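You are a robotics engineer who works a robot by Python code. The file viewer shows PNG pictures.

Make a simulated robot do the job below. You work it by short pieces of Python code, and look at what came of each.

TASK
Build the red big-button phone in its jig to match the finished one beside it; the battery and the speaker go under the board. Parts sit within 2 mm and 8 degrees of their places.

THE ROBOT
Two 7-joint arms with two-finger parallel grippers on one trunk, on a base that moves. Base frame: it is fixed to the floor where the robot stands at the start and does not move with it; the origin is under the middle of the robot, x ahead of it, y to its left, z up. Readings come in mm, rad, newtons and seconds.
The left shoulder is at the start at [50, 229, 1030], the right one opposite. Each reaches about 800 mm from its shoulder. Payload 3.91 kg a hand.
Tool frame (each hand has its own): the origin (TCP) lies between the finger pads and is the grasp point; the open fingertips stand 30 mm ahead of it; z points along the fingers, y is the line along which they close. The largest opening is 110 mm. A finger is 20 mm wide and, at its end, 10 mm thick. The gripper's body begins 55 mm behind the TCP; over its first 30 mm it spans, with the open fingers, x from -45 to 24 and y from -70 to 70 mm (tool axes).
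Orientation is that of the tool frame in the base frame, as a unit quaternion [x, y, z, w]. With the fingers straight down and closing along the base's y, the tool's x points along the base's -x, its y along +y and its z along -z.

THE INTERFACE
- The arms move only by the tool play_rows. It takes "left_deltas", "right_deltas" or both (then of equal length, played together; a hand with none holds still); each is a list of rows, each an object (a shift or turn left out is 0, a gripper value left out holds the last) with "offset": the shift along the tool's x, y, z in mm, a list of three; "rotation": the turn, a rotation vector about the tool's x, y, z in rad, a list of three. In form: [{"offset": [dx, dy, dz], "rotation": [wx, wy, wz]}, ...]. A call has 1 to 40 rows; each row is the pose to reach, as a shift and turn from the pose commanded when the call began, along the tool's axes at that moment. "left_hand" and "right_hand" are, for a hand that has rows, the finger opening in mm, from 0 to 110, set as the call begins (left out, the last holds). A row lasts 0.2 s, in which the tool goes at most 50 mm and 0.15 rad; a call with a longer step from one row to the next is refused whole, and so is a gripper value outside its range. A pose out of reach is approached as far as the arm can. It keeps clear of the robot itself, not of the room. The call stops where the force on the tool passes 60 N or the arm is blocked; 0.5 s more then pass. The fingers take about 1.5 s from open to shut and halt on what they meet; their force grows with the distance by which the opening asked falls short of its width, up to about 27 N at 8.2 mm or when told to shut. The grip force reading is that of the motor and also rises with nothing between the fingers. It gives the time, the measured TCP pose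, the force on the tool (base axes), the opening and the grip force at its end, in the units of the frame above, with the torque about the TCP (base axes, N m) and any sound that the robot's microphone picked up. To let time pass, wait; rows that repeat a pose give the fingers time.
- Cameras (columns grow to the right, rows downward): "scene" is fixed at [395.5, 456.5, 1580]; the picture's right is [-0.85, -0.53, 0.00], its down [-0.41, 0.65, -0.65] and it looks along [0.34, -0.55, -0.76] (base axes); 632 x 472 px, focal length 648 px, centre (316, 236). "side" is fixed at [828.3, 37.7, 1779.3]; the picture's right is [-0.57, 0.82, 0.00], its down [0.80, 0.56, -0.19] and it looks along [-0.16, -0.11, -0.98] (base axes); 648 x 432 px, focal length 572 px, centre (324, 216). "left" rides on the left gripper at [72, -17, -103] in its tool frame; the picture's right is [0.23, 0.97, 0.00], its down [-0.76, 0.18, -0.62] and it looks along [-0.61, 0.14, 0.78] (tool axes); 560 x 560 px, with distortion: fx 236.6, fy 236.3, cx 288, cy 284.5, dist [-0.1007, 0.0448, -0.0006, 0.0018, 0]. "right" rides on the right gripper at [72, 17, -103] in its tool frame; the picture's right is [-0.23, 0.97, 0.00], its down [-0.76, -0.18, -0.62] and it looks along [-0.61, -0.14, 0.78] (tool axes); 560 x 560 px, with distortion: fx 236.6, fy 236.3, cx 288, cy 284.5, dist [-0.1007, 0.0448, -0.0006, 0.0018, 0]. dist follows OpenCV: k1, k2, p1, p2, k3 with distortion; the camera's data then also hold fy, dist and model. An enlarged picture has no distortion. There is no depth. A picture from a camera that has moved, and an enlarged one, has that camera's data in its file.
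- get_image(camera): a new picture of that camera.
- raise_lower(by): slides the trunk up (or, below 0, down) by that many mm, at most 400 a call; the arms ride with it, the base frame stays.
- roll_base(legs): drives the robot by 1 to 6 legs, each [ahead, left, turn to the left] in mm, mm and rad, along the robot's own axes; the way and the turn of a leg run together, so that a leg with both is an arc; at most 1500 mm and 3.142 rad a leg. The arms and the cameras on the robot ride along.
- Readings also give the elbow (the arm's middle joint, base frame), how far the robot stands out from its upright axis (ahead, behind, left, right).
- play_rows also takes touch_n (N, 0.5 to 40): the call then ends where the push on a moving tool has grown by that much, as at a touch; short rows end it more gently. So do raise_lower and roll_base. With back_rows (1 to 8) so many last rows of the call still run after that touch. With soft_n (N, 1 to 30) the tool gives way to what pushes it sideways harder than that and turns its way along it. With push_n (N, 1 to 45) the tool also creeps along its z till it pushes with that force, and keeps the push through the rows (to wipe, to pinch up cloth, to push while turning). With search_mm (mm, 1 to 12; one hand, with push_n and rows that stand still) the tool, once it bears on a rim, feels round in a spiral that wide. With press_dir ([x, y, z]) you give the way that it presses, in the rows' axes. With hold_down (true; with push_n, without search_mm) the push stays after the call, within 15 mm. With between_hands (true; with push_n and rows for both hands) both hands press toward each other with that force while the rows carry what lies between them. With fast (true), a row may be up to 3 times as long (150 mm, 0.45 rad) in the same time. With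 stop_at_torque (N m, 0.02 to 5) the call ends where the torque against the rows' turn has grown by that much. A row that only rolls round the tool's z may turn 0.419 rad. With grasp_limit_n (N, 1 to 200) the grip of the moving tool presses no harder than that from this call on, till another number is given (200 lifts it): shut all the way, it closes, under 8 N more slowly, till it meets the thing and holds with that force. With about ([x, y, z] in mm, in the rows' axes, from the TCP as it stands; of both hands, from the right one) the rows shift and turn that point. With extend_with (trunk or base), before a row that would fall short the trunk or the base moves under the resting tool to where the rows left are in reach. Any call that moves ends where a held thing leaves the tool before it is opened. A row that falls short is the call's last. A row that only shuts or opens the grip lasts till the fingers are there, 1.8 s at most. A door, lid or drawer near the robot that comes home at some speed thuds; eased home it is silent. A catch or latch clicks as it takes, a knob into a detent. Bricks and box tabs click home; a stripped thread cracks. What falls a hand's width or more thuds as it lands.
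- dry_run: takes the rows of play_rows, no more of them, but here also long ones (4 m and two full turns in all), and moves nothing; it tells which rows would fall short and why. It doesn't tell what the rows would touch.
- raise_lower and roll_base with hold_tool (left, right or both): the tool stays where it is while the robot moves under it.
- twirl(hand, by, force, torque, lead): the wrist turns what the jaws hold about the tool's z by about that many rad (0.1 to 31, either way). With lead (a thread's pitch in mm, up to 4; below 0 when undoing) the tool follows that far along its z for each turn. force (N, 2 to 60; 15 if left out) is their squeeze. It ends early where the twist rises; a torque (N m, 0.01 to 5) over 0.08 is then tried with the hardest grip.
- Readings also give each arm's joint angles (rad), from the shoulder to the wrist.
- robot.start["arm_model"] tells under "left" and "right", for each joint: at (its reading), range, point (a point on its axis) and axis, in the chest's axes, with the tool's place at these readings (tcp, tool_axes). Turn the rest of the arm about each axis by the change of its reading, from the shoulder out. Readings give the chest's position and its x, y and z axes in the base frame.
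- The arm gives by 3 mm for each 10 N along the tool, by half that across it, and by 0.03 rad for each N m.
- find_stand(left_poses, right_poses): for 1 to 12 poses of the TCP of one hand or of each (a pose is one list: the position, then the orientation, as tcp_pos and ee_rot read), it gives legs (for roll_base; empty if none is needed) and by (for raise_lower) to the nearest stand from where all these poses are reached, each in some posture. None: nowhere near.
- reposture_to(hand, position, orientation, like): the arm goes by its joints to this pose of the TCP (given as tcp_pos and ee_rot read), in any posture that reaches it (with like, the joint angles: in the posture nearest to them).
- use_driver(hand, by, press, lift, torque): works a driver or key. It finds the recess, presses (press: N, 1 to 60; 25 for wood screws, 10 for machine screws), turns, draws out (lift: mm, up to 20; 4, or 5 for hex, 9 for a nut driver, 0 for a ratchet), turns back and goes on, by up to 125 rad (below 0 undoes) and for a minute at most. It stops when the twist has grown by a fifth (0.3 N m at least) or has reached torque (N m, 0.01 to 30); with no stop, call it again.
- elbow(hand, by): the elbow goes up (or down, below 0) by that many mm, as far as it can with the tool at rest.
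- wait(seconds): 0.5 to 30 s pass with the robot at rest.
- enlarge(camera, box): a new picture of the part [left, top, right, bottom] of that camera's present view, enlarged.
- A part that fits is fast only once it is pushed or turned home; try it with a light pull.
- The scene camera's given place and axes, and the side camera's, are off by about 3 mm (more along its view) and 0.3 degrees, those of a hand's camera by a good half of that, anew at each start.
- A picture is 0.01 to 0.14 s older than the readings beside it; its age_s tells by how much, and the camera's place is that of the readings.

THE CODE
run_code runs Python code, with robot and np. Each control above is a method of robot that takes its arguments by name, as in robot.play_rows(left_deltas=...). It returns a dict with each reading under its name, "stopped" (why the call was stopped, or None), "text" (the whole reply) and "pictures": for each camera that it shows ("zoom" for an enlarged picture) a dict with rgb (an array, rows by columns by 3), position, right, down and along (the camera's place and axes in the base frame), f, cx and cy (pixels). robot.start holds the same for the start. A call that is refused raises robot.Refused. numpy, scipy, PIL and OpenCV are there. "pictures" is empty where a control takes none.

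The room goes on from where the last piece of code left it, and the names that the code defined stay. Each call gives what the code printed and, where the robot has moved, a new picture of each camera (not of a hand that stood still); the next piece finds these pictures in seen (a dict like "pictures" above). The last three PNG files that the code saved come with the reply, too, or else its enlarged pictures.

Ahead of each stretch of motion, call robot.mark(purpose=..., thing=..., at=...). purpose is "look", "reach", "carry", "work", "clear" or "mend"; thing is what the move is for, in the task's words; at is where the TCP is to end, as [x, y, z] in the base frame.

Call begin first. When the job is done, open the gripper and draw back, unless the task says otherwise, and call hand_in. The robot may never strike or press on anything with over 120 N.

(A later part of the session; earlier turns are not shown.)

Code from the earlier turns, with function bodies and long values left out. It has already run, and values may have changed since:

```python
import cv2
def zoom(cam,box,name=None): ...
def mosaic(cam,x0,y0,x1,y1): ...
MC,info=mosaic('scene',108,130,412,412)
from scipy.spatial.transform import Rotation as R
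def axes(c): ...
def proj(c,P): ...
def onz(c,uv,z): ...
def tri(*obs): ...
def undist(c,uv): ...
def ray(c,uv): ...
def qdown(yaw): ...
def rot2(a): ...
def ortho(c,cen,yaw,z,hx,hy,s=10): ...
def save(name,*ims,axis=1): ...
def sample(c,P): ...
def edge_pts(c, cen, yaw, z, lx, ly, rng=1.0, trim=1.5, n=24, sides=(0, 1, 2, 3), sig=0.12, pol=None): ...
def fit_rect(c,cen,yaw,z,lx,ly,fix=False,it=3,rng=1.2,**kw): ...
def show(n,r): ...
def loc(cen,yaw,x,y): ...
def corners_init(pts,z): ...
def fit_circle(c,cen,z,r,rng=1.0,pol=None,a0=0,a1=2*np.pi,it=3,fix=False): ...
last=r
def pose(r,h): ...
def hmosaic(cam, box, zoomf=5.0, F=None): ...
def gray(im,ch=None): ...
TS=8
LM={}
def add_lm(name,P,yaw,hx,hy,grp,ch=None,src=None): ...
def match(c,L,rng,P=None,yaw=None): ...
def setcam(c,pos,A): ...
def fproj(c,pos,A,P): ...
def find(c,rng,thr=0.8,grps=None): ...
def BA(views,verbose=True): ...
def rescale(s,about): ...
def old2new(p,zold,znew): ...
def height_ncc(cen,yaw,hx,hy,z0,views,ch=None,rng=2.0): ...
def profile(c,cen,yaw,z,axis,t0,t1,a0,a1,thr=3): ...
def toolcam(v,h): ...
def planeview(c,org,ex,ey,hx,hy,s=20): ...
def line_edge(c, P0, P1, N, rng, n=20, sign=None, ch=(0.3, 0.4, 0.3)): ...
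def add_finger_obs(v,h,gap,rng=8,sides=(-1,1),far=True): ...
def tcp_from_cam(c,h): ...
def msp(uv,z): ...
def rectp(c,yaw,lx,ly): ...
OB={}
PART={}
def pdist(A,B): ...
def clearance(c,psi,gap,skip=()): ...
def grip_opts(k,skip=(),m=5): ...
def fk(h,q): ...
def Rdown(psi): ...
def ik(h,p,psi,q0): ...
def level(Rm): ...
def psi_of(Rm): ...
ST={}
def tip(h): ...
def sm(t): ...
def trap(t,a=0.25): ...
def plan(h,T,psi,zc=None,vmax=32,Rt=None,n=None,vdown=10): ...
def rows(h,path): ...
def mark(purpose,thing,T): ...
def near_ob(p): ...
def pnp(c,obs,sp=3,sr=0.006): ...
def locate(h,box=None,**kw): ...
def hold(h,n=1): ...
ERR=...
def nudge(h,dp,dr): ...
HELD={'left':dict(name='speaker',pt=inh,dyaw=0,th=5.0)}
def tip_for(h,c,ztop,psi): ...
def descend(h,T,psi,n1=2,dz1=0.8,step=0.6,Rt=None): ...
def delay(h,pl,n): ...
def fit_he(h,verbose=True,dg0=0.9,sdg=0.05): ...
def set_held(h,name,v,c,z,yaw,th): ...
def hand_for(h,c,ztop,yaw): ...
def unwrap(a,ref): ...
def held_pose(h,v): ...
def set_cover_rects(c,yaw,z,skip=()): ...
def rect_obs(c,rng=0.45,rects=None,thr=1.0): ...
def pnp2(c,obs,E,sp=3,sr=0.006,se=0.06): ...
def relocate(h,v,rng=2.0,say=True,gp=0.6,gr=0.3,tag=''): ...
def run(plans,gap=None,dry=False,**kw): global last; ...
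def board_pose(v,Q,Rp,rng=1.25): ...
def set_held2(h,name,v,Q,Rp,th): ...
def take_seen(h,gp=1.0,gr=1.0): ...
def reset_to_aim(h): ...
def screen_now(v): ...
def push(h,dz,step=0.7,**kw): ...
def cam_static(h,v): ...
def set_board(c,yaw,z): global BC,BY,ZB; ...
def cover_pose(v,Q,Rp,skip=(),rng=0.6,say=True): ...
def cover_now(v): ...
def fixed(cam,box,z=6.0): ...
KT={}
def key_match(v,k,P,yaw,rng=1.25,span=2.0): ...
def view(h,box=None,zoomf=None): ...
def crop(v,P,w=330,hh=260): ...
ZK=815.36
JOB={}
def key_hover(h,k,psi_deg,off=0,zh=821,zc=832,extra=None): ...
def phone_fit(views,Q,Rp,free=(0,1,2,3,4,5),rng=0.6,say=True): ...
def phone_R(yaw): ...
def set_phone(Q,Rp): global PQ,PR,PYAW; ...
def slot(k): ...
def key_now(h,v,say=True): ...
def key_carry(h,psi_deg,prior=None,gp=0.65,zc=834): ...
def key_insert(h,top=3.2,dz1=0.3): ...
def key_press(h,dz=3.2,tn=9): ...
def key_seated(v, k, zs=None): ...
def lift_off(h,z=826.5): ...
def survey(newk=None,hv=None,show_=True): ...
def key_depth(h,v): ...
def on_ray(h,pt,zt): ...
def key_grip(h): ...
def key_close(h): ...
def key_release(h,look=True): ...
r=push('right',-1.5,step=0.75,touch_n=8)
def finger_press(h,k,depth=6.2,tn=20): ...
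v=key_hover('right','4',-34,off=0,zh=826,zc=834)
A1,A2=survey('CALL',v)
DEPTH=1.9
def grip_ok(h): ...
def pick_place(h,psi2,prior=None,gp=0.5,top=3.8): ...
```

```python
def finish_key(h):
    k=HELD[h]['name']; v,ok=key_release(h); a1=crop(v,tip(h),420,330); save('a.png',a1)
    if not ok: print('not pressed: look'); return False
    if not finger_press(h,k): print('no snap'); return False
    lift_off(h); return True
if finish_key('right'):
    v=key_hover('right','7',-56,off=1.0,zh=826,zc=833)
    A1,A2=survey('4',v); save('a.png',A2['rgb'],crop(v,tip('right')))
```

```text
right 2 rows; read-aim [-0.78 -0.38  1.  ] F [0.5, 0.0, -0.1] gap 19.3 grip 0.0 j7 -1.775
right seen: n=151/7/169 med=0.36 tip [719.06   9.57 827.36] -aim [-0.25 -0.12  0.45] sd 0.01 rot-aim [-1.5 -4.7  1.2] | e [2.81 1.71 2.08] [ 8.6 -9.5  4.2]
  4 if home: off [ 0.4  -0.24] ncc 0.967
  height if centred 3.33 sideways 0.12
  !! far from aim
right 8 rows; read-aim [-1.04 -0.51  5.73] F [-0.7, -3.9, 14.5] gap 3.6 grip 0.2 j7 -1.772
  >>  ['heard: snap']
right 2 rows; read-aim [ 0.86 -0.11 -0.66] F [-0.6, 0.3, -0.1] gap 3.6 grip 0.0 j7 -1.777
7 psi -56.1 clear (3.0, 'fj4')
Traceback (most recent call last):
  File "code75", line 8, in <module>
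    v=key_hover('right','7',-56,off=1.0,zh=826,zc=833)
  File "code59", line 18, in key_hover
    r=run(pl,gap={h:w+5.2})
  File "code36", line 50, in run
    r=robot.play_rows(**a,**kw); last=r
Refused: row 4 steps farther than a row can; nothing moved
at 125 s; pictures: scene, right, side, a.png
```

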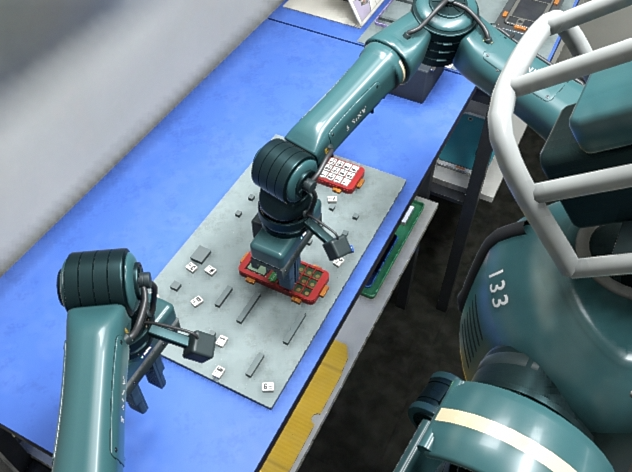

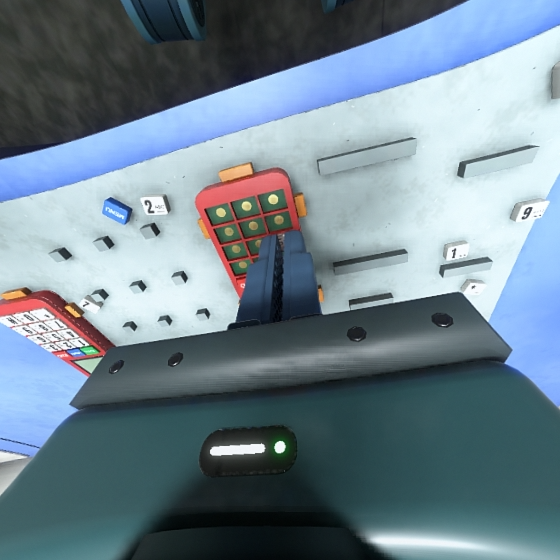

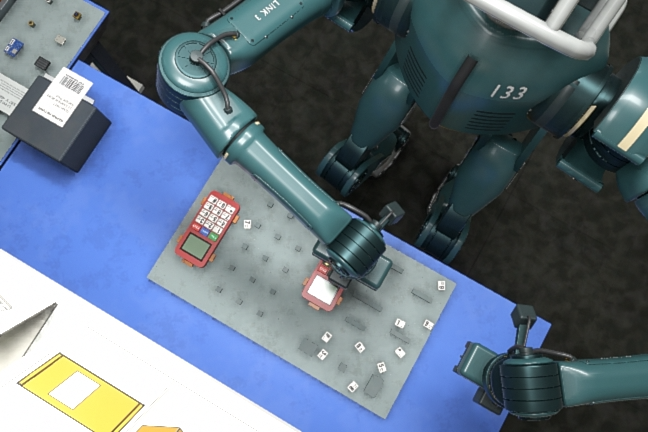

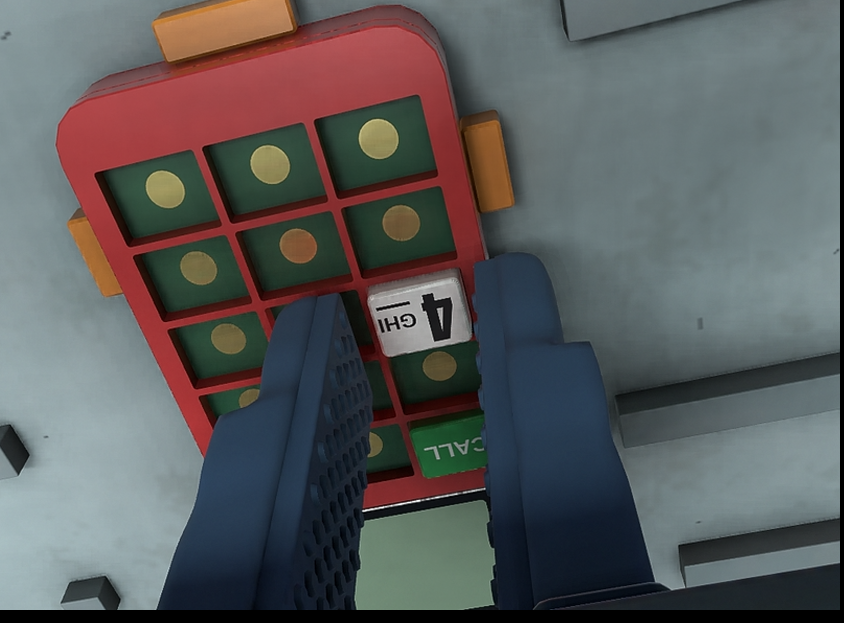

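```python
def plan(h,T,psi,zc=None,vmax=32,Rt=None,n=None,vdown=10):
    s=ST[h]; T0=tip(h); T=np.array(T,float); R0=s['R']; dpsi=psi-s['psi']
    R1=Rdown(psi) if Rt is None else Rt
    tilt=R.from_matrix(R1@(R.from_euler('z',dpsi).as_matrix()@R0).T).as_rotvec()
    D=np.linalg.norm((T-T0)[:2])
    if zc is None:
        N=n or int(max(3,np.ceil(np.linalg.norm(T-T0)/vmax*1.34),np.ceil(abs(dpsi)/.14*1.34)))
        u=trap(np.arange(1,N+1)/N); P=T0+u[:,None]*(T-T0)
    else:
        a=.15 if abs(dpsi)>1.8 else .25
        nl=int(max(3,np.ceil(D/vmax/(1-a)),np.ceil(abs(dpsi)/.146/(1-a))))
        up=max(zc-T0[2],0); dn=max(zc,T0[2])-T[2]
        nu=int(np.clip(np.ceil(up/6)+1,3,7)) if up>1 else 0; nd=int(np.clip(np.ceil(dn/vdown)+2,3,nl+2)) if dn>1 else 0
        ta=max(nu-2,0); N=ta+nl+(2 if nd else 0); N=max(N,nu+nd-1); t=np.arange(1,N+1)
        u=trap((t-ta)/nl,a); P=T0+u[:,None]*(T-T0)
        P[:,2]=T0[2]+(up*sm(t/nu) if nu else 0)-(dn*sm((t-(N-nd))/nd) if nd else dn*u)
    return [(P[i],R.from_rotvec(tilt*u[i]).as_matrix()@R.from_euler('z',dpsi*u[i]).as_matrix()@R0) for i in range(len(P))],psi
v=key_hover('right','7',-56,off=-1.5,zh=826,zc=833)
A1,A2=survey('4',v); save('a.png',A2['rgb'],crop(v,tip('right')))
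```

```text
7 psi -56.1 clear (5.5, 'fj4')
right 13 rows; read-aim [-0.54 -0.64 -0.76] F [0.4, -0.2, -0.5] gap 20.4 grip 0.1 j7 -1.086
right seen: n=90/5/0 med=0.57 tip [ 757.59 -172.25  825.89] -aim [-0.64 -0.7  -0.11] sd 0.02 rot-aim [ 1.9 -3.4 -0.9] | e [2.26 0.99 1.75] [11.5 -9.7  2.4]
phone n 464 4 med 0.053 c [740.3   -5.49 821.15] yaw 5.148 slope [-3.  0.]
placed 4: off [-0.07  0.  ] top z 823.75 over cover 2.54 yaw 0.3 [0.01 0.01]
at 128 s; pictures: scene, right, side, a.png
```

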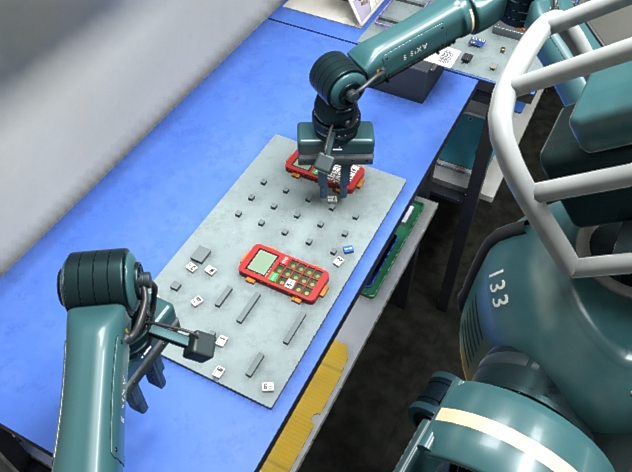

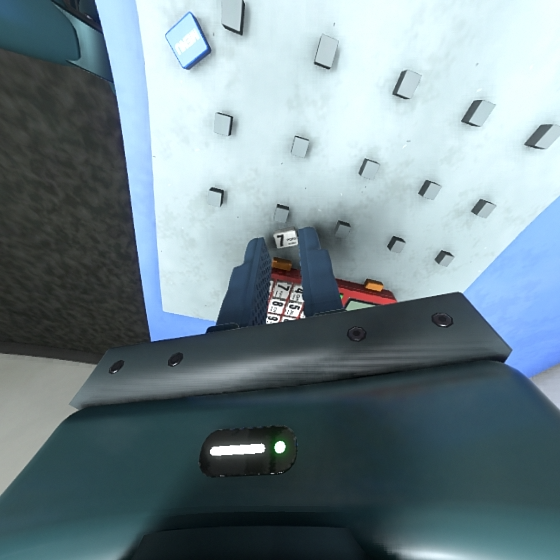

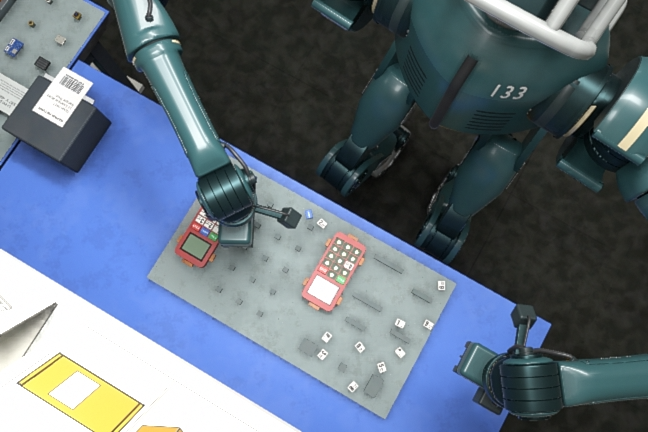

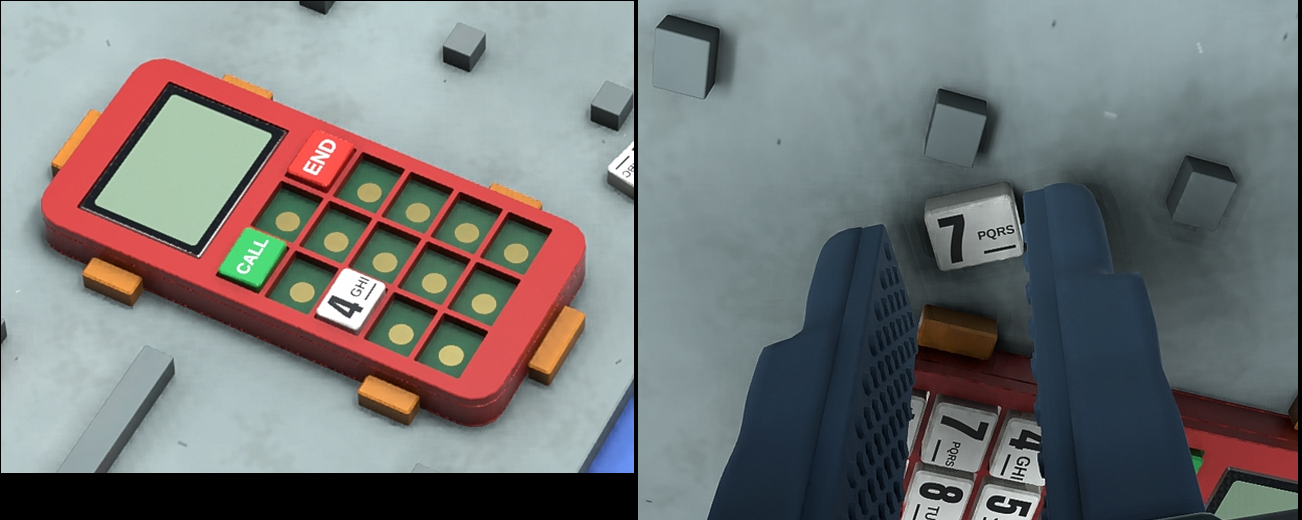

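```python
def key_carry(h,psi_deg,prior=None,gp=0.65,zc=834):
    k=HELD[h]['name']; S0=slot(k)
    T,Rt=hand_for(h,S0,S0[2]+6.4+1.5,PYAW); psi=unwrap(psi_of(Rt),np.radians(psi_deg)); assert abs(psi-np.radians(psi_deg))<.2
    JOB[h]['psi2']=psi
    if prior is not None: nudge(h,np.r_[np.array(prior[:2])-ST[h]['ep'][:2],0],np.zeros(3))
    mark('carry',f'key {k}',T-[0,0,5.5])
    r=run({h:plan(h,T,psi,zc=zc,Rt=Rt,vmax=26,vdown=3.5)})
    v=locate(h,tag='carry',gp=gp,gr=0.65,rng=2.5); key_now(h,v); return v
print(R.from_matrix(ST['right']['Rc']@ST['right']['R'].T).as_rotvec()*1000)
res=pick_place('right',-175,prior=(2.7,1.7),gp=0.65)
```

```text
[ 0.15  2.96 -0.37]
right 4 rows; read-aim [0.2  0.13 0.48] F [-0.4, -1.1, 0.5] gap 20.4 grip 0.0 j7 -1.079
right seen: n=76/3/0 med=0.61 tip [ 758.25 -171.19  813.59] -aim [0.02 0.36 0.13] sd 0.02 rot-aim [ 1.3 -4.   0.5] | e [2.38 1.53 1.91] [ 11.7 -11.6   3.5]
right 1 rows; read-aim [ 0.17 -0.31  0.3 ] F [0.4, 0.2, 0.1] gap 14.5 grip 7.4 j7 -1.082
right seen: n=72/2/0 med=0.58 tip [ 758.13 -171.53  813.55] -aim [-0.08 -0.19  0.01] sd 0.02 rot-aim [-2.7  3.5 -0.4] | e [2.45 1.3  1.87] [ 8.1 -5.3  2.8]
key ncc 0.746 yaw vs pads -0.54 before [-1.79 -0.21 28.23] after [-1.57  0.07 28.19] seen [-1.85  0.04 28.19] -> in hand [-1.86  0.04 28.2 ] depth 1.8 chi 0.3
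right 22 rows; read-aim [-0.26  0.85 -0.5 ] F [0.2, -0.7, -0.5] gap 14.5 grip 7.8 j7 1.326
right seen: n=107/8/193 med=0.40 tip [707.76   8.91 827.47] -aim [0.5  0.26 0.12] sd 0.01 rot-aim [ 1.3 -2.2  0.8] | e [3.13 1.92 1.98] [ 11.3 -10.    3.8]
key not seen where expected (array([705.94,   8.77, 829.27]), np.float64(0.08624552014878399), 0.6668115258216858)
key not seen where expected (array([705.94,   8.77, 829.27]), np.float64(0.08624552014878399), 0.6668115258216858)
at 135 s; pictures: scene, right, side, a.png
```

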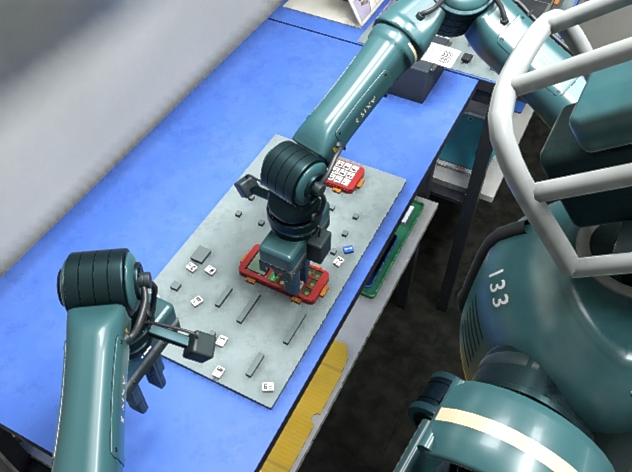

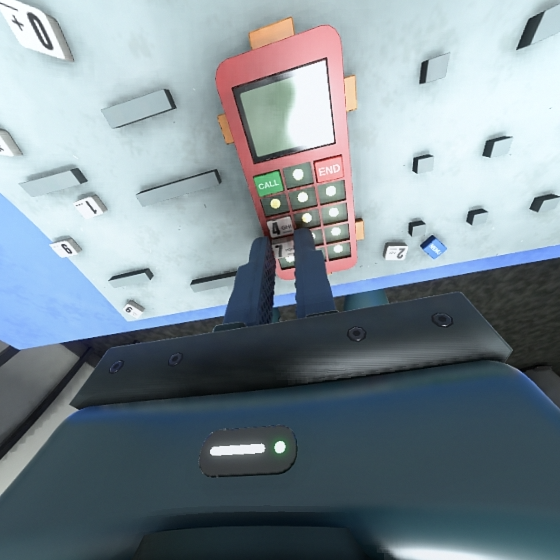

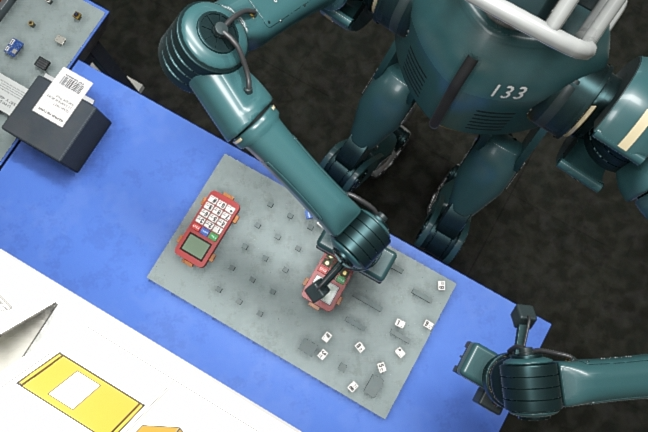

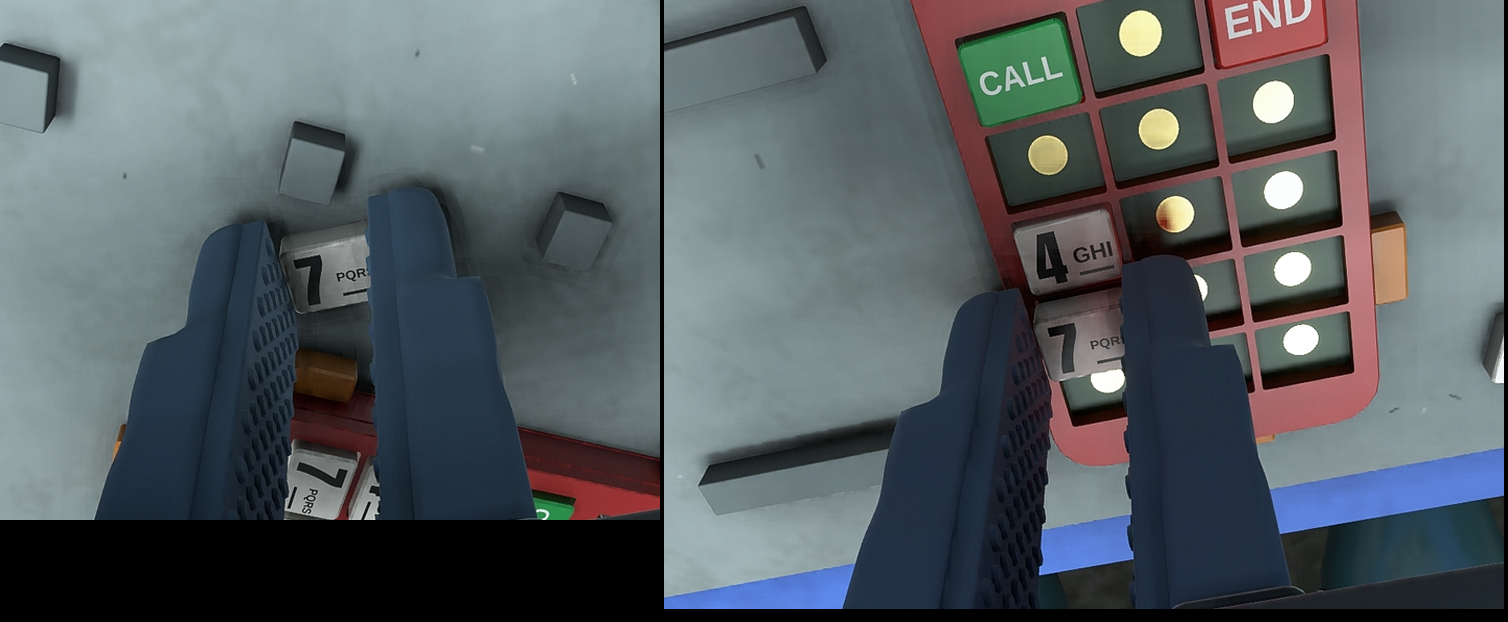

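```python
def key_match(v,k,P,yaw,rng=1.25,span=2.0,hide=None):
    L=dict(KT[k]); T=L['T']; sh_=np.zeros(2)
    if hide is not None:
        # hide=(n,lim): keep only the part of the label with n.(p-centre)<lim, and trim the far side a little
        n=np.round(hide[0]@rot2(yaw)); ax=int(np.argmax(np.abs(n))); half=(L['hx'],L['hy'])[ax]
        cut=int(np.ceil(max(0,half-hide[1])*4))*2; 
        if cut:
            sl=[slice(None),slice(None)]; sl[ax]=slice(cut,None) if n[ax]>0 else slice(0,-cut); T=T[tuple(sl)]
            sh_[ax]=-n[ax]*cut/TS/2; L['hx' if ax==0 else 'hy']=half-cut/TS/2
    hp=lambda g: cv2.GaussianBlur(g,(0,0),1)/(cv2.GaussianBlur(g,(0,0),14)+10)
    Th=hp(np.ascontiguousarray(T))
    def one(y):
        C=np.array([*loc(P,y,*sh_),P[2]]); I=hp(gray(ortho(v,C,y,C[2],L['hx']+rng,L['hy']+rng,TS),L['ch']))
        m=cv2.matchTemplate(I,Th,cv2.TM_CCOEFF_NORMED); i,j=np.unravel_index(m.argmax(),m.shape)
        if i in(0,m.shape[0]-1) or j in(0,m.shape[1]-1): return None
        di=.5*(m[i-1,j]-m[i+1,j])/(m[i-1,j]-2*m[i,j]+m[i+1,j]); dj=.5*(m[i,j-1]-m[i,j+1])/(m[i,j-1]-2*m[i,j]+m[i,j+1])
        return np.array([*loc(P,y,rng-(i+di)/TS,rng-(j+dj)/TS),P[2]]),float(m[i,j])
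    ys=yaw+np.radians(np.linspace(-span,span,9)); ms=[one(y) for y in ys]
    sc=np.array([m[1] if m else -1 for m in ms]); i=int(np.nanargmax(sc))
    if not sc[i]>0: return None
    y=ys[i]
    if 0<i<8 and sc[i-1]>0 and sc[i+1]>0: y+=(ys[1]-ys[0])*0.5*(sc[i-1]-sc[i+1])/(sc[i-1]-2*sc[i]+sc[i+1])
    m=one(y) or ms[i]
    return m[0],y,m[1]
def hide_for(h,v):
    Rm=v['tool'][1]; return (Rm[:2,1]*(1 if h=='right' else -1),JOB[h]['w']/2-2.7)
def key_now(h,v,say=True):
    k=HELD[h]['name']; Q,yw,Rp=held_pose(h,v); m=key_match(v,k,Q,yw,rng=1.0,hide=hide_for(h,v))
    if m is None or m[2]<0.6: print('key not seen where expected',m); return None
    off=(m[0][:2]-slot(k)[:2])@rot2(PYAW); dz=Q[2]-slot(k)[2]
    if say: print(f'key {k}: off',off,'top over cover',round(dz,2),'yaw',round(np.degrees((m[1]-PYAW+np.pi)%(2*np.pi)-np.pi),2),'slip',((m[0]-Q)[:2]),'ncc',round(m[2],3))
    return off,dz,m
def key_close(h):
    J=JOB[h]; k=J['k']; v=ST[h]['view']
    K0=np.array([*PART[k]['c'],ZK]); p,Rm=v['tool']; a=(K0-p)@Rm
    LM['k'+k]['on']=False
    r=run({h:hold(h,1)},gap={h:0},grasp_limit_n=9)
    v=locate(h,tag='close',gp=0.3,gr=0.3)
    p,Rm=v['tool']; b=(K0-p)@Rm; yaw=psi_of(Rm)-J['q']*np.pi/2
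    m=key_match(v,k,K0,yaw,rng=1.75,hide=hide_for(h,v)); obs=(m[0]-p)@Rm
    zs=np.arange(26,30,.02); best=min(((((on_ray(h,obs,z)[0]-c[0])/.2)**2+((z-c[2])/.1)**2+(max(0,z-b[2])/.05)**2,z) for c in [a+(b-a)*t for t in np.linspace(0,1,6)] for z in zs))
    HELD[h]=dict(name=k,pt=on_ray(h,obs,best[1]),Rrel=Rdown(0).T@R.from_euler('z',-J['q']*np.pi/2).as_matrix(),th=6.4)
    print('key ncc',round(m[2],3),'yaw vs pads',round(np.degrees((m[1]-yaw+np.pi)%(2*np.pi)-np.pi),2),'before',a,'after',b,'seen',obs,'-> in hand',HELD[h]['pt'],'depth',round(30-best[1],2),'chi',round(best[0],1)); OB.pop(k,None)
    return v
v=ST['right']['view']; res=key_now('right',v)
if res is not None and np.linalg.norm(res[2][0][:2]-held_pose('right',v)[0][:2])<0.2:
    v,res=key_insert('right',top=3.8); save('a.png',crop(v,tip('right'),420,330))
```

```text
key 7: off [0.56 0.24] top over cover 8.02 yaw -0.68 slip [0.04 0.03] ncc 0.914
right 9 rows; read-aim [-0.95 -0.64  0.28] F [0.3, 0.3, 0.6] gap 14.5 grip 7.7 j7 1.328
  >> stopped in row 8 (right hand): the force on the tool changed by as much as was asked; the comma []
right seen: n=107/8/188 med=0.37 tip [707.57   8.71 824.84] -aim [0.31 0.07 1.59] sd 0.01 rot-aim [ 1.6 -2.1  2.2] | e [3.23 1.87 2.43] [ 12.4 -11.3   5.7]
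key 7: off [0.34 0.05] top over cover 5.39 yaw -0.49 slip [0.03 0.02] ncc 0.913
at 137 s; pictures: scene, side, a.png
```

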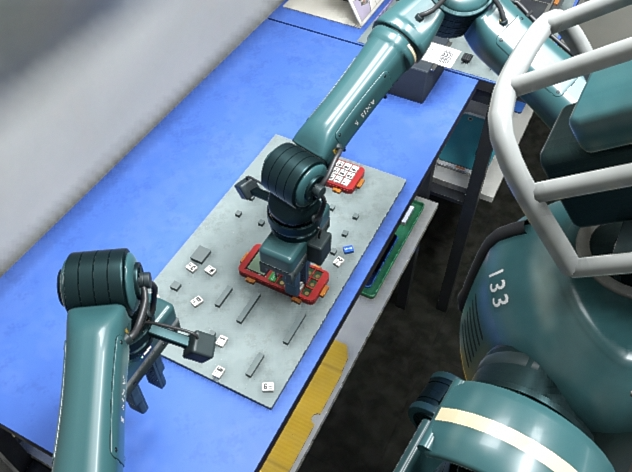

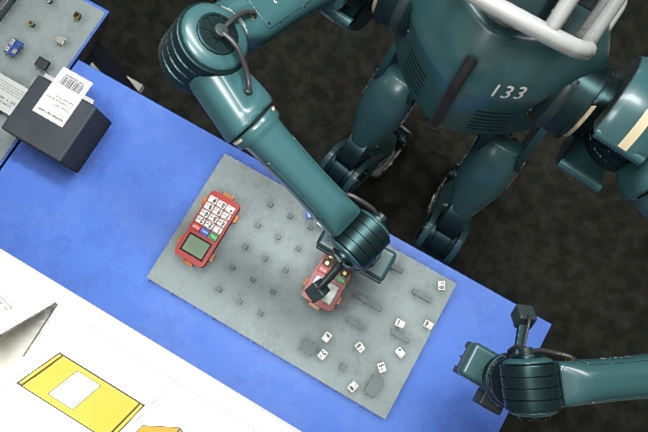

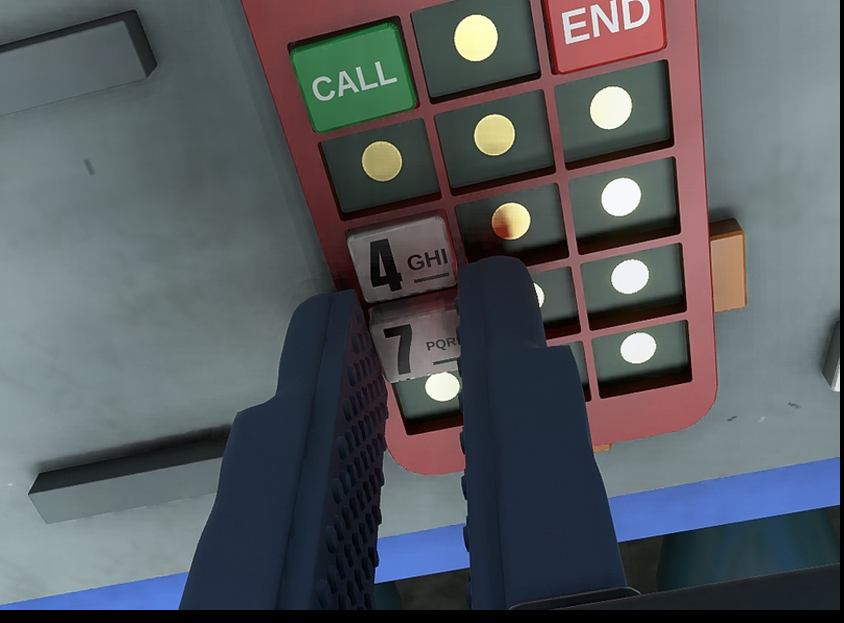

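```python
def key_retry(h,top):
    take_seen(h,0.7,0.0); v,res=key_insert(h,top=top,dz1=0.0); save('a.png',crop(v,tip(h),420,330)); return res
res=key_retry('right',4.6)
```

```text
right 4 rows; read-aim [-0.49 -0.54  0.75] F [-0.6, -0.4, 0.4] gap 14.5 grip 7.5 j7 1.335
right seen: n=113/7/188 med=0.37 tip [707.63   8.72 824.96] -aim [0.37 0.07 0.91] sd 0.01 rot-aim [ 1.7 -2.4 -6.8] | e [3.45 1.88 3.19] [ 13.  -12.2  -2.6]
key 7: off [0.4  0.07] top over cover 5.5 yaw -0.96 slip [0.03 0.02] ncc 0.911
at 138 s; pictures: scene, side, a.png
```

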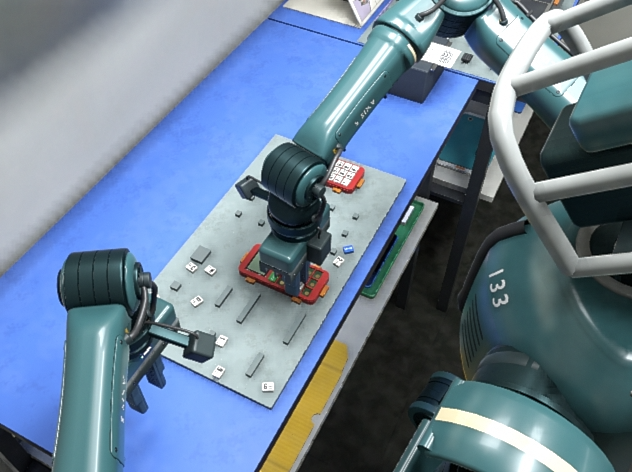

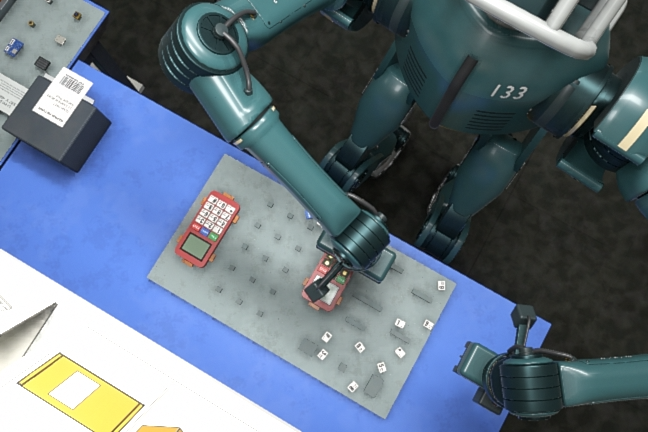

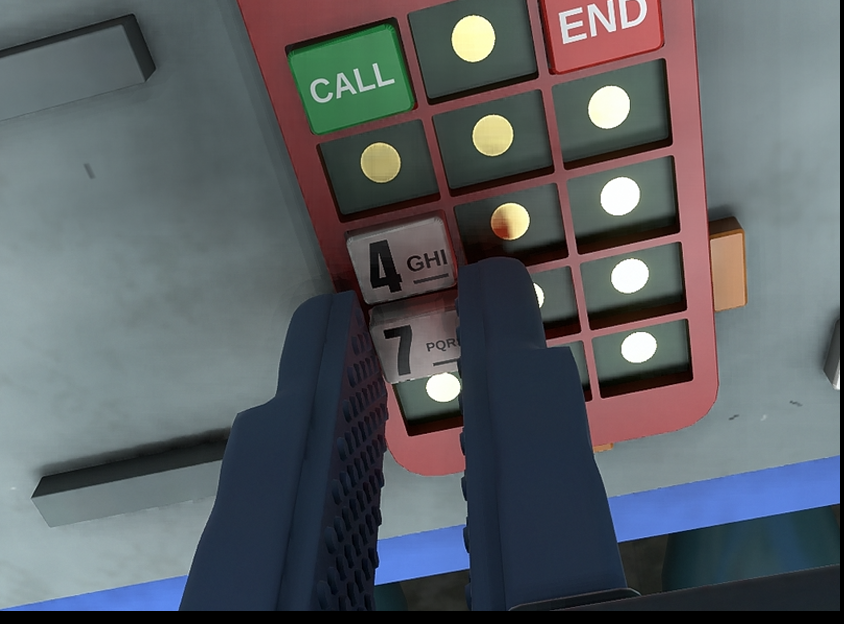

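```python
r=robot.wait(seconds=1.0); print([l for l in r['text'].split('\n') if 'force' in l])
u=proj(MC,tip('right'))[0]/6+[108,130]; z=zoom('scene',[u[0]-22,u[1]-18,u[0]+22,u[1]+15])
u=proj(dict(last['pictures'].get('right') or seen['right']),tip('right'))[0] if False else None
z2=zoom('right',[255,210,315,270]); save('a.png',z['rgb'],z2['rgb'])
```

```text
['left_force: [0.3, 0.9, 0.2]', 'left_mean force: [0.15, 0.05, -0.17]', 'left_gripper_force: 0.1', 'right_force: [0.2, 0.1, 0.8]', 'right_mean force: [0.22, -0.07, 0.04]', 'right_gripper_force: 7.8']
at 139 s; pictures: scene, side, a.png
```

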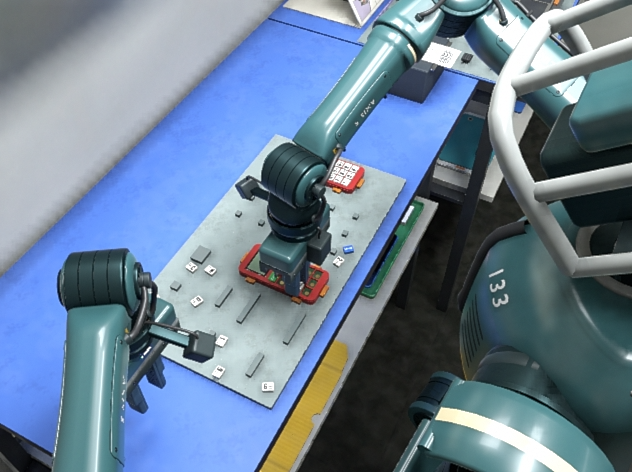

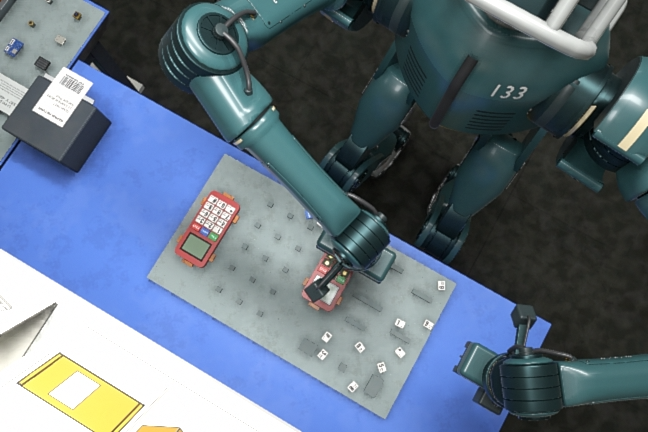

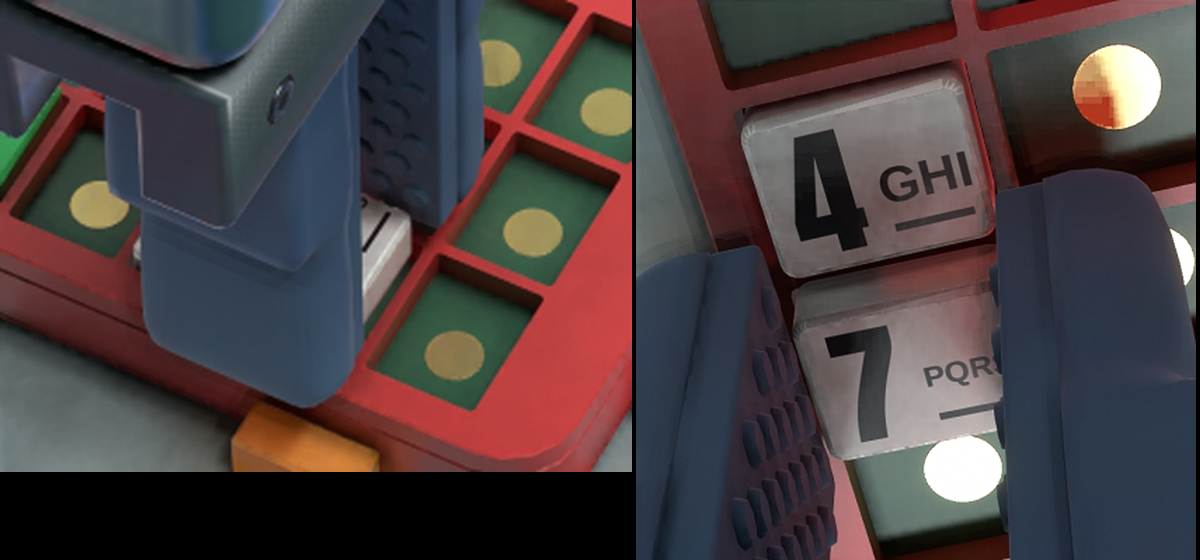

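```python
take_seen('right',0.5,0.0)
ok=finish_key('right'); print(ok)
```

```text
right 2 rows; read-aim [-0.8   0.32 -0.  ] F [-0.1, 0.1, 0.1] gap 19.6 grip 0.2 j7 1.337
right seen: n=104/8/188 med=0.35 tip [706.59   8.2  826.8 ] -aim [-0.84 -0.47 -0.15] sd 0.01 rot-aim [ 1.3 -1.8 -4.6] | e [2.41 1.36 2.58] [ 13.1 -12.3  -2.4]
  7 if home: off [-0.93  0.13] ncc 0.944
  height if centred 4.21 sideways -0.13
  !! far from aim
right 8 rows; read-aim [ 1.46 -0.61  5.65] F [-1.7, -2.2, 14.1] gap 3.7 grip 0.0 j7 1.335
  >>  ['heard: snap']
right 2 rows; read-aim [-0.14  0.29  0.9 ] F [0.1, 0.6, -0.3] gap 4.0 grip 0.0 j7 1.332
True
at 143 s; pictures: scene, right, side, a.png
```

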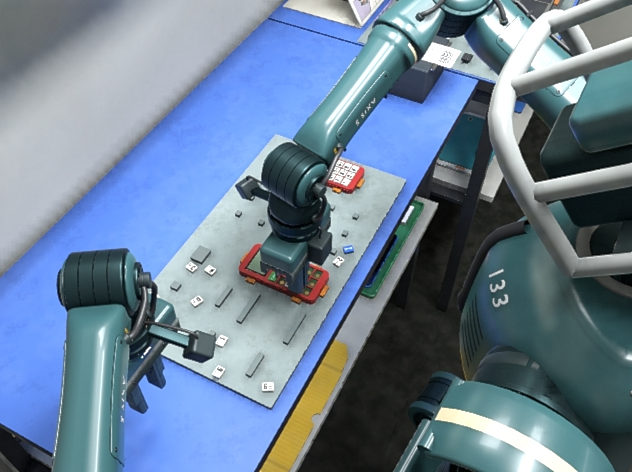

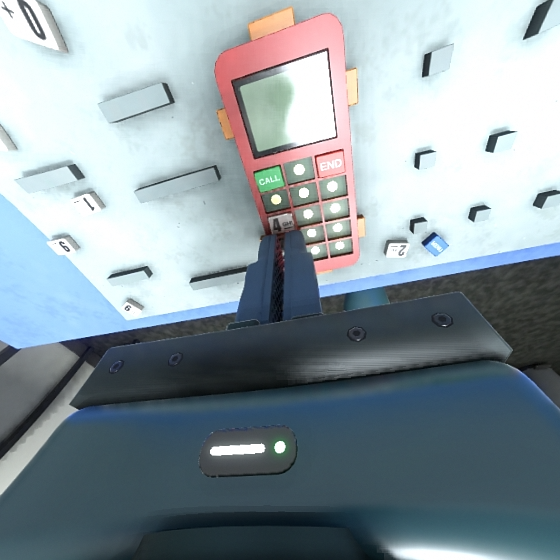

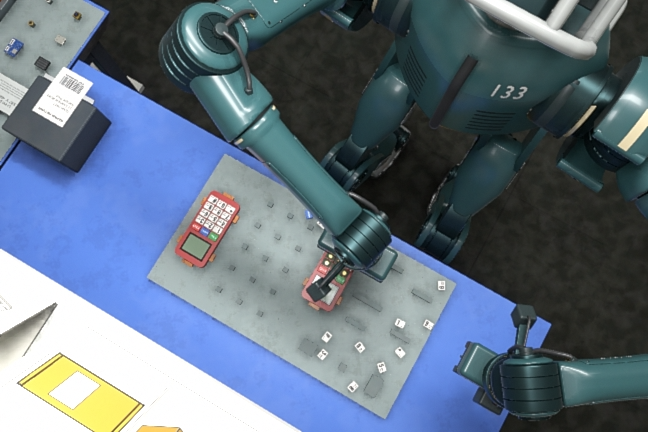

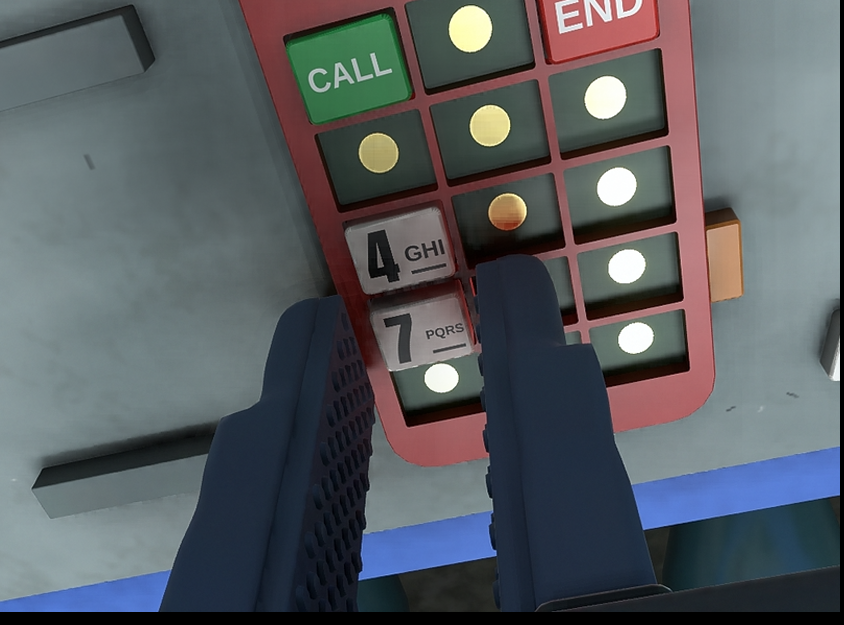

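```python
v=key_hover('right','MENU',-133,off=2.5,zh=821,zc=830)
A1,A2=survey('7',v); save('a.png',A2['rgb'],crop(v,tip('right')))
```

```text
MENU psi -132.9 clear (4.2, '2')
right 10 rows; read-aim [-0.85  0.21 -0.5 ] F [0.6, 0.6, 0.0] gap 17.1 grip 0.0 j7 0.586
right seen: n=86/10/126 med=0.89 tip [681.52 -98.05 821.21] -aim [-0.9   0.83  0.21] sd 0.03 rot-aim [ 2.4 -3.1 -0.1] | e [1.86 2.38 2.87] [ 14.6 -14.2   0.7]
phone n 432 6 med 0.053 c [740.62  -5.92 821.15] yaw 5.412 slope [-3.  0.]
placed 7: off [-0.14  0.11] top z 824.05 over cover 2.8 yaw 1.03 [0.16 0.08 0.13]
at 146 s; pictures: scene, right, side, a.png
```

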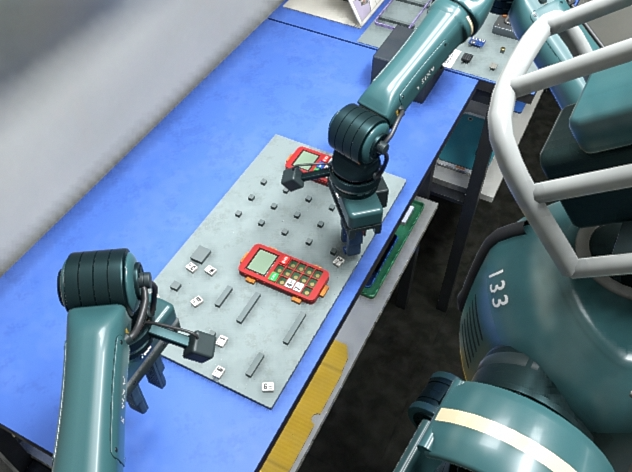

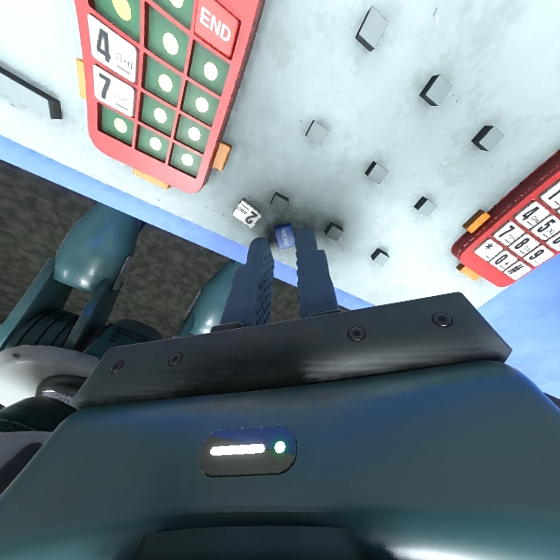

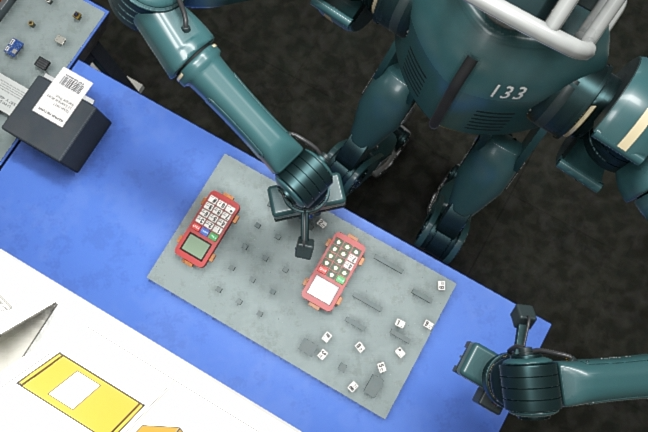

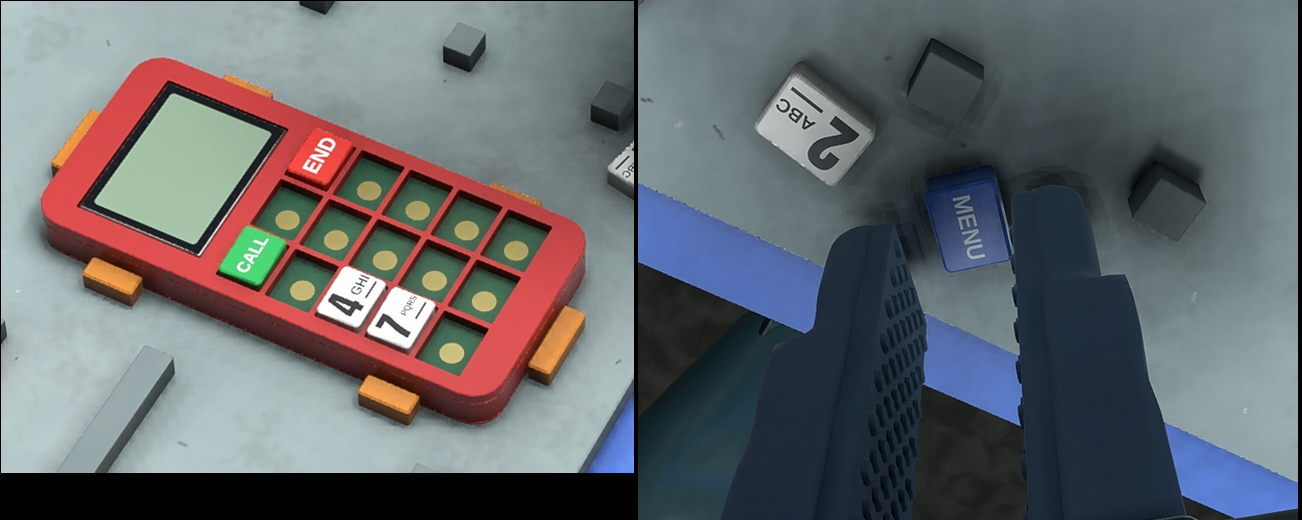

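```python
A1,A2=survey('7')
v=relocate('right',v,tag='hover',gp=0.7,gr=0.2)
def key_hover(h,k,psi_deg,off=0,zh=821,zc=830,extra=None,prev=None):
    p=PART[k]; q=round((np.radians(psi_deg)-p['yaw'])/(np.pi/2)); psi=p['yaw']+q*np.pi/2+np.radians(0.15)
    w=15 if q%2==0 else 11.5; G=loc(p['c'],psi,off,0)
    print(k,'psi',round(np.degrees(psi),1),'clear',clearance(G,psi,w+5,(k,)))
    JOB[h]=dict(k=k,q=q,psi=psi,G=G,w=w)
    mark('reach',f'key {k}',[*G,ZK-DEPTH])
    pl={h:plan(h,[*G,zh],psi,zc=zc,vmax=28,vdown=5)}
    if extra: pl.update(extra)
    r=run(pl,gap={h:w+5.2})
    A1,A2=survey(prev)
    v=locate(h,tag='hover',gp=0.7,gr=0.4,rng=2.5); save('a.png',A1['rgb'],A2['rgb'],crop(v,tip(h)))
    return v
```

```text
phone n 432 6 med 0.051 c [740.62  -5.92 821.15] yaw 5.411 slope [-3.  0.]
placed 7: off [-0.05 -0.  ] top z 823.74 over cover 2.49 yaw 1.02 [0.01 0.01]
right seen: n=87/11/157 med=0.30 tip [681.7  -98.29 821.14] -aim [-0.73  0.6   0.14] sd 0.02 rot-aim [ 1.7  0.2 -1.1] | e [2.14 2.16 2.79] [ 13.9 -10.8  -0.3]
at 146 s; pictures: 942_zoom.png, 943_zoom.png, 944_zoom.png
```

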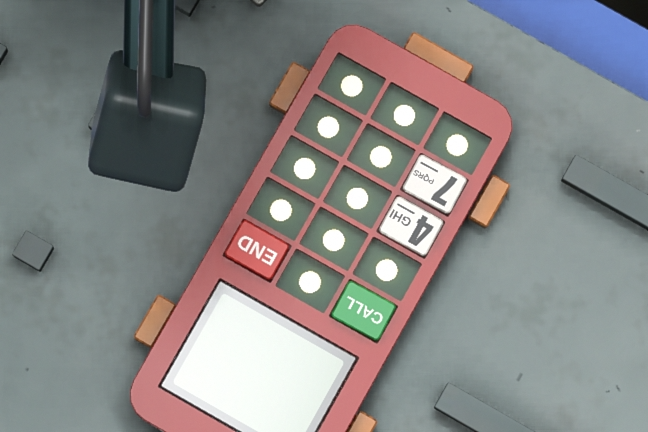

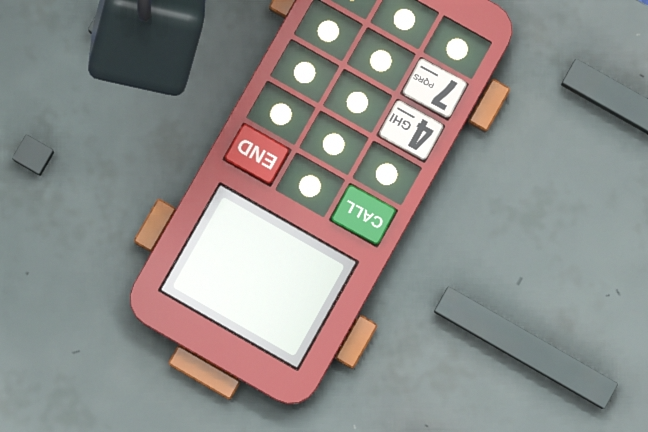

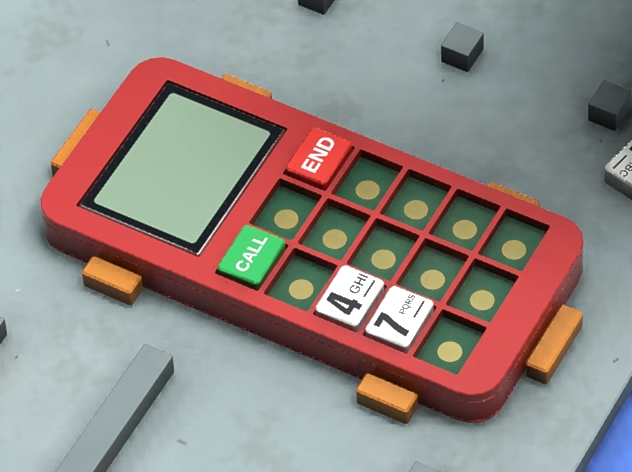

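```python
def key_insert(h,top=3.2,dz1=0.3):
    k=HELD[h]['name']; S0=slot(k); T,Rt=hand_for(h,S0,S0[2]+top,PYAW)
    r=run({h:descend(h,T,JOB[h]['psi2'],n1=2,dz1=dz1,step=0.6,Rt=Rt)},touch_n=2.6)
    v=locate(h,tag='insert',gp=0,gr=0.3); return v,key_now(h,v)
def pick_place(h,psi2,prior=None,gp=0.6,top=None):
    v=key_grip(h)
    if v is None or not grip_ok(h): print('grip?'); save('a.png',crop(ST[h]['view'],tip(h))); return None
    a1=crop(v,tip(h)); v=key_carry(h,psi2,prior=prior,gp=gp); res=key_now(h,v,say=False)
    if res is None or np.linalg.norm(res[0])>2 or np.linalg.norm(res[2][0][:2]-held_pose(h,v)[0][:2])>0.25: print('look'); save('a.png',a1,crop(v,tip(h),420,330)); return None
    d=30-HELD[h]['pt'][2]
    v,res=key_insert(h,top=top or 2.7+d); save('a.png',a1,crop(v,tip(h),420,330)); return res
res=pick_place('right',-85,prior=(2.7,1.9),gp=0.6)
```

```text
right 4 rows; read-aim [ 1.86 -0.37 -0.62] F [0.1, 0.1, 0.5] gap 17.1 grip 0.2 j7 0.592
right seen: n=77/9/154 med=0.24 tip [682.94 -99.18 813.2 ] -aim [ 0.52 -0.29 -0.26] sd 0.02 rot-aim [ 1.   1.4 -2.2] | e [2.7  1.84 2.54] [ 14.3 -10.6  -1.6]
right 1 rows; read-aim [ 1.03 -0.16 -0.25] F [-0.8, -0.1, -0.4] gap 10.8 grip 11.8 j7 0.592
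right seen: n=85/9/154 med=0.26 tip [682.86 -99.2  813.26] -aim [ 0.11 -0.13 -0.05] sd 0.02 rot-aim [ 0.9  0.4 -1.5] | e [2.6  1.81 2.6 ] [ 14.5 -11.2  -1.7]
key ncc 0.836 yaw vs pads -0.09 before [ 2.36 -0.59 27.84] after [ 2.43 -0.54 27.9 ] seen [ 2.22 -0.08 27.9 ] -> in hand [ 2.26 -0.06 27.82] depth 2.18 chi 0.3
right 13 rows; read-aim [0.55 0.56 1.76] F [0.2, 0.3, -0.1] gap 10.8 grip 11.7 j7 -0.335
right seen: n=56/5/164 med=0.46 tip [748.5   -7.2  827.03] -aim [0.63 0.3  0.18] sd 0.01 rot-aim [ 1.8 -1.9 -1.8] | e [3.27 2.15 2.81] [ 15.7 -13.4  -2.4]
key MENU: off [0.65 0.25] top over cover 8.09 yaw -0.46 slip [-0.01  0.01] ncc 0.885
right 7 rows; read-aim [-0.34 -0.13  0.21] F [-0.5, 0.5, 0.4] gap 10.8 grip 11.5 j7 -0.332
right seen: n=56/5/163 med=0.45 tip [747.89  -7.81 823.67] -aim [ 0.02 -0.31 -0.16] sd 0.01 rot-aim [ 2.1 -2.6 -2.6] | e [2.99 1.68 2.58] [ 17.2 -15.3  -4.3]
key MENU: off [-0.02 -0.31] top over cover 4.73 yaw -0.52 slip [-0.01  0.01] ncc 0.889
at 152 s; pictures: scene, right, side, a.png
```

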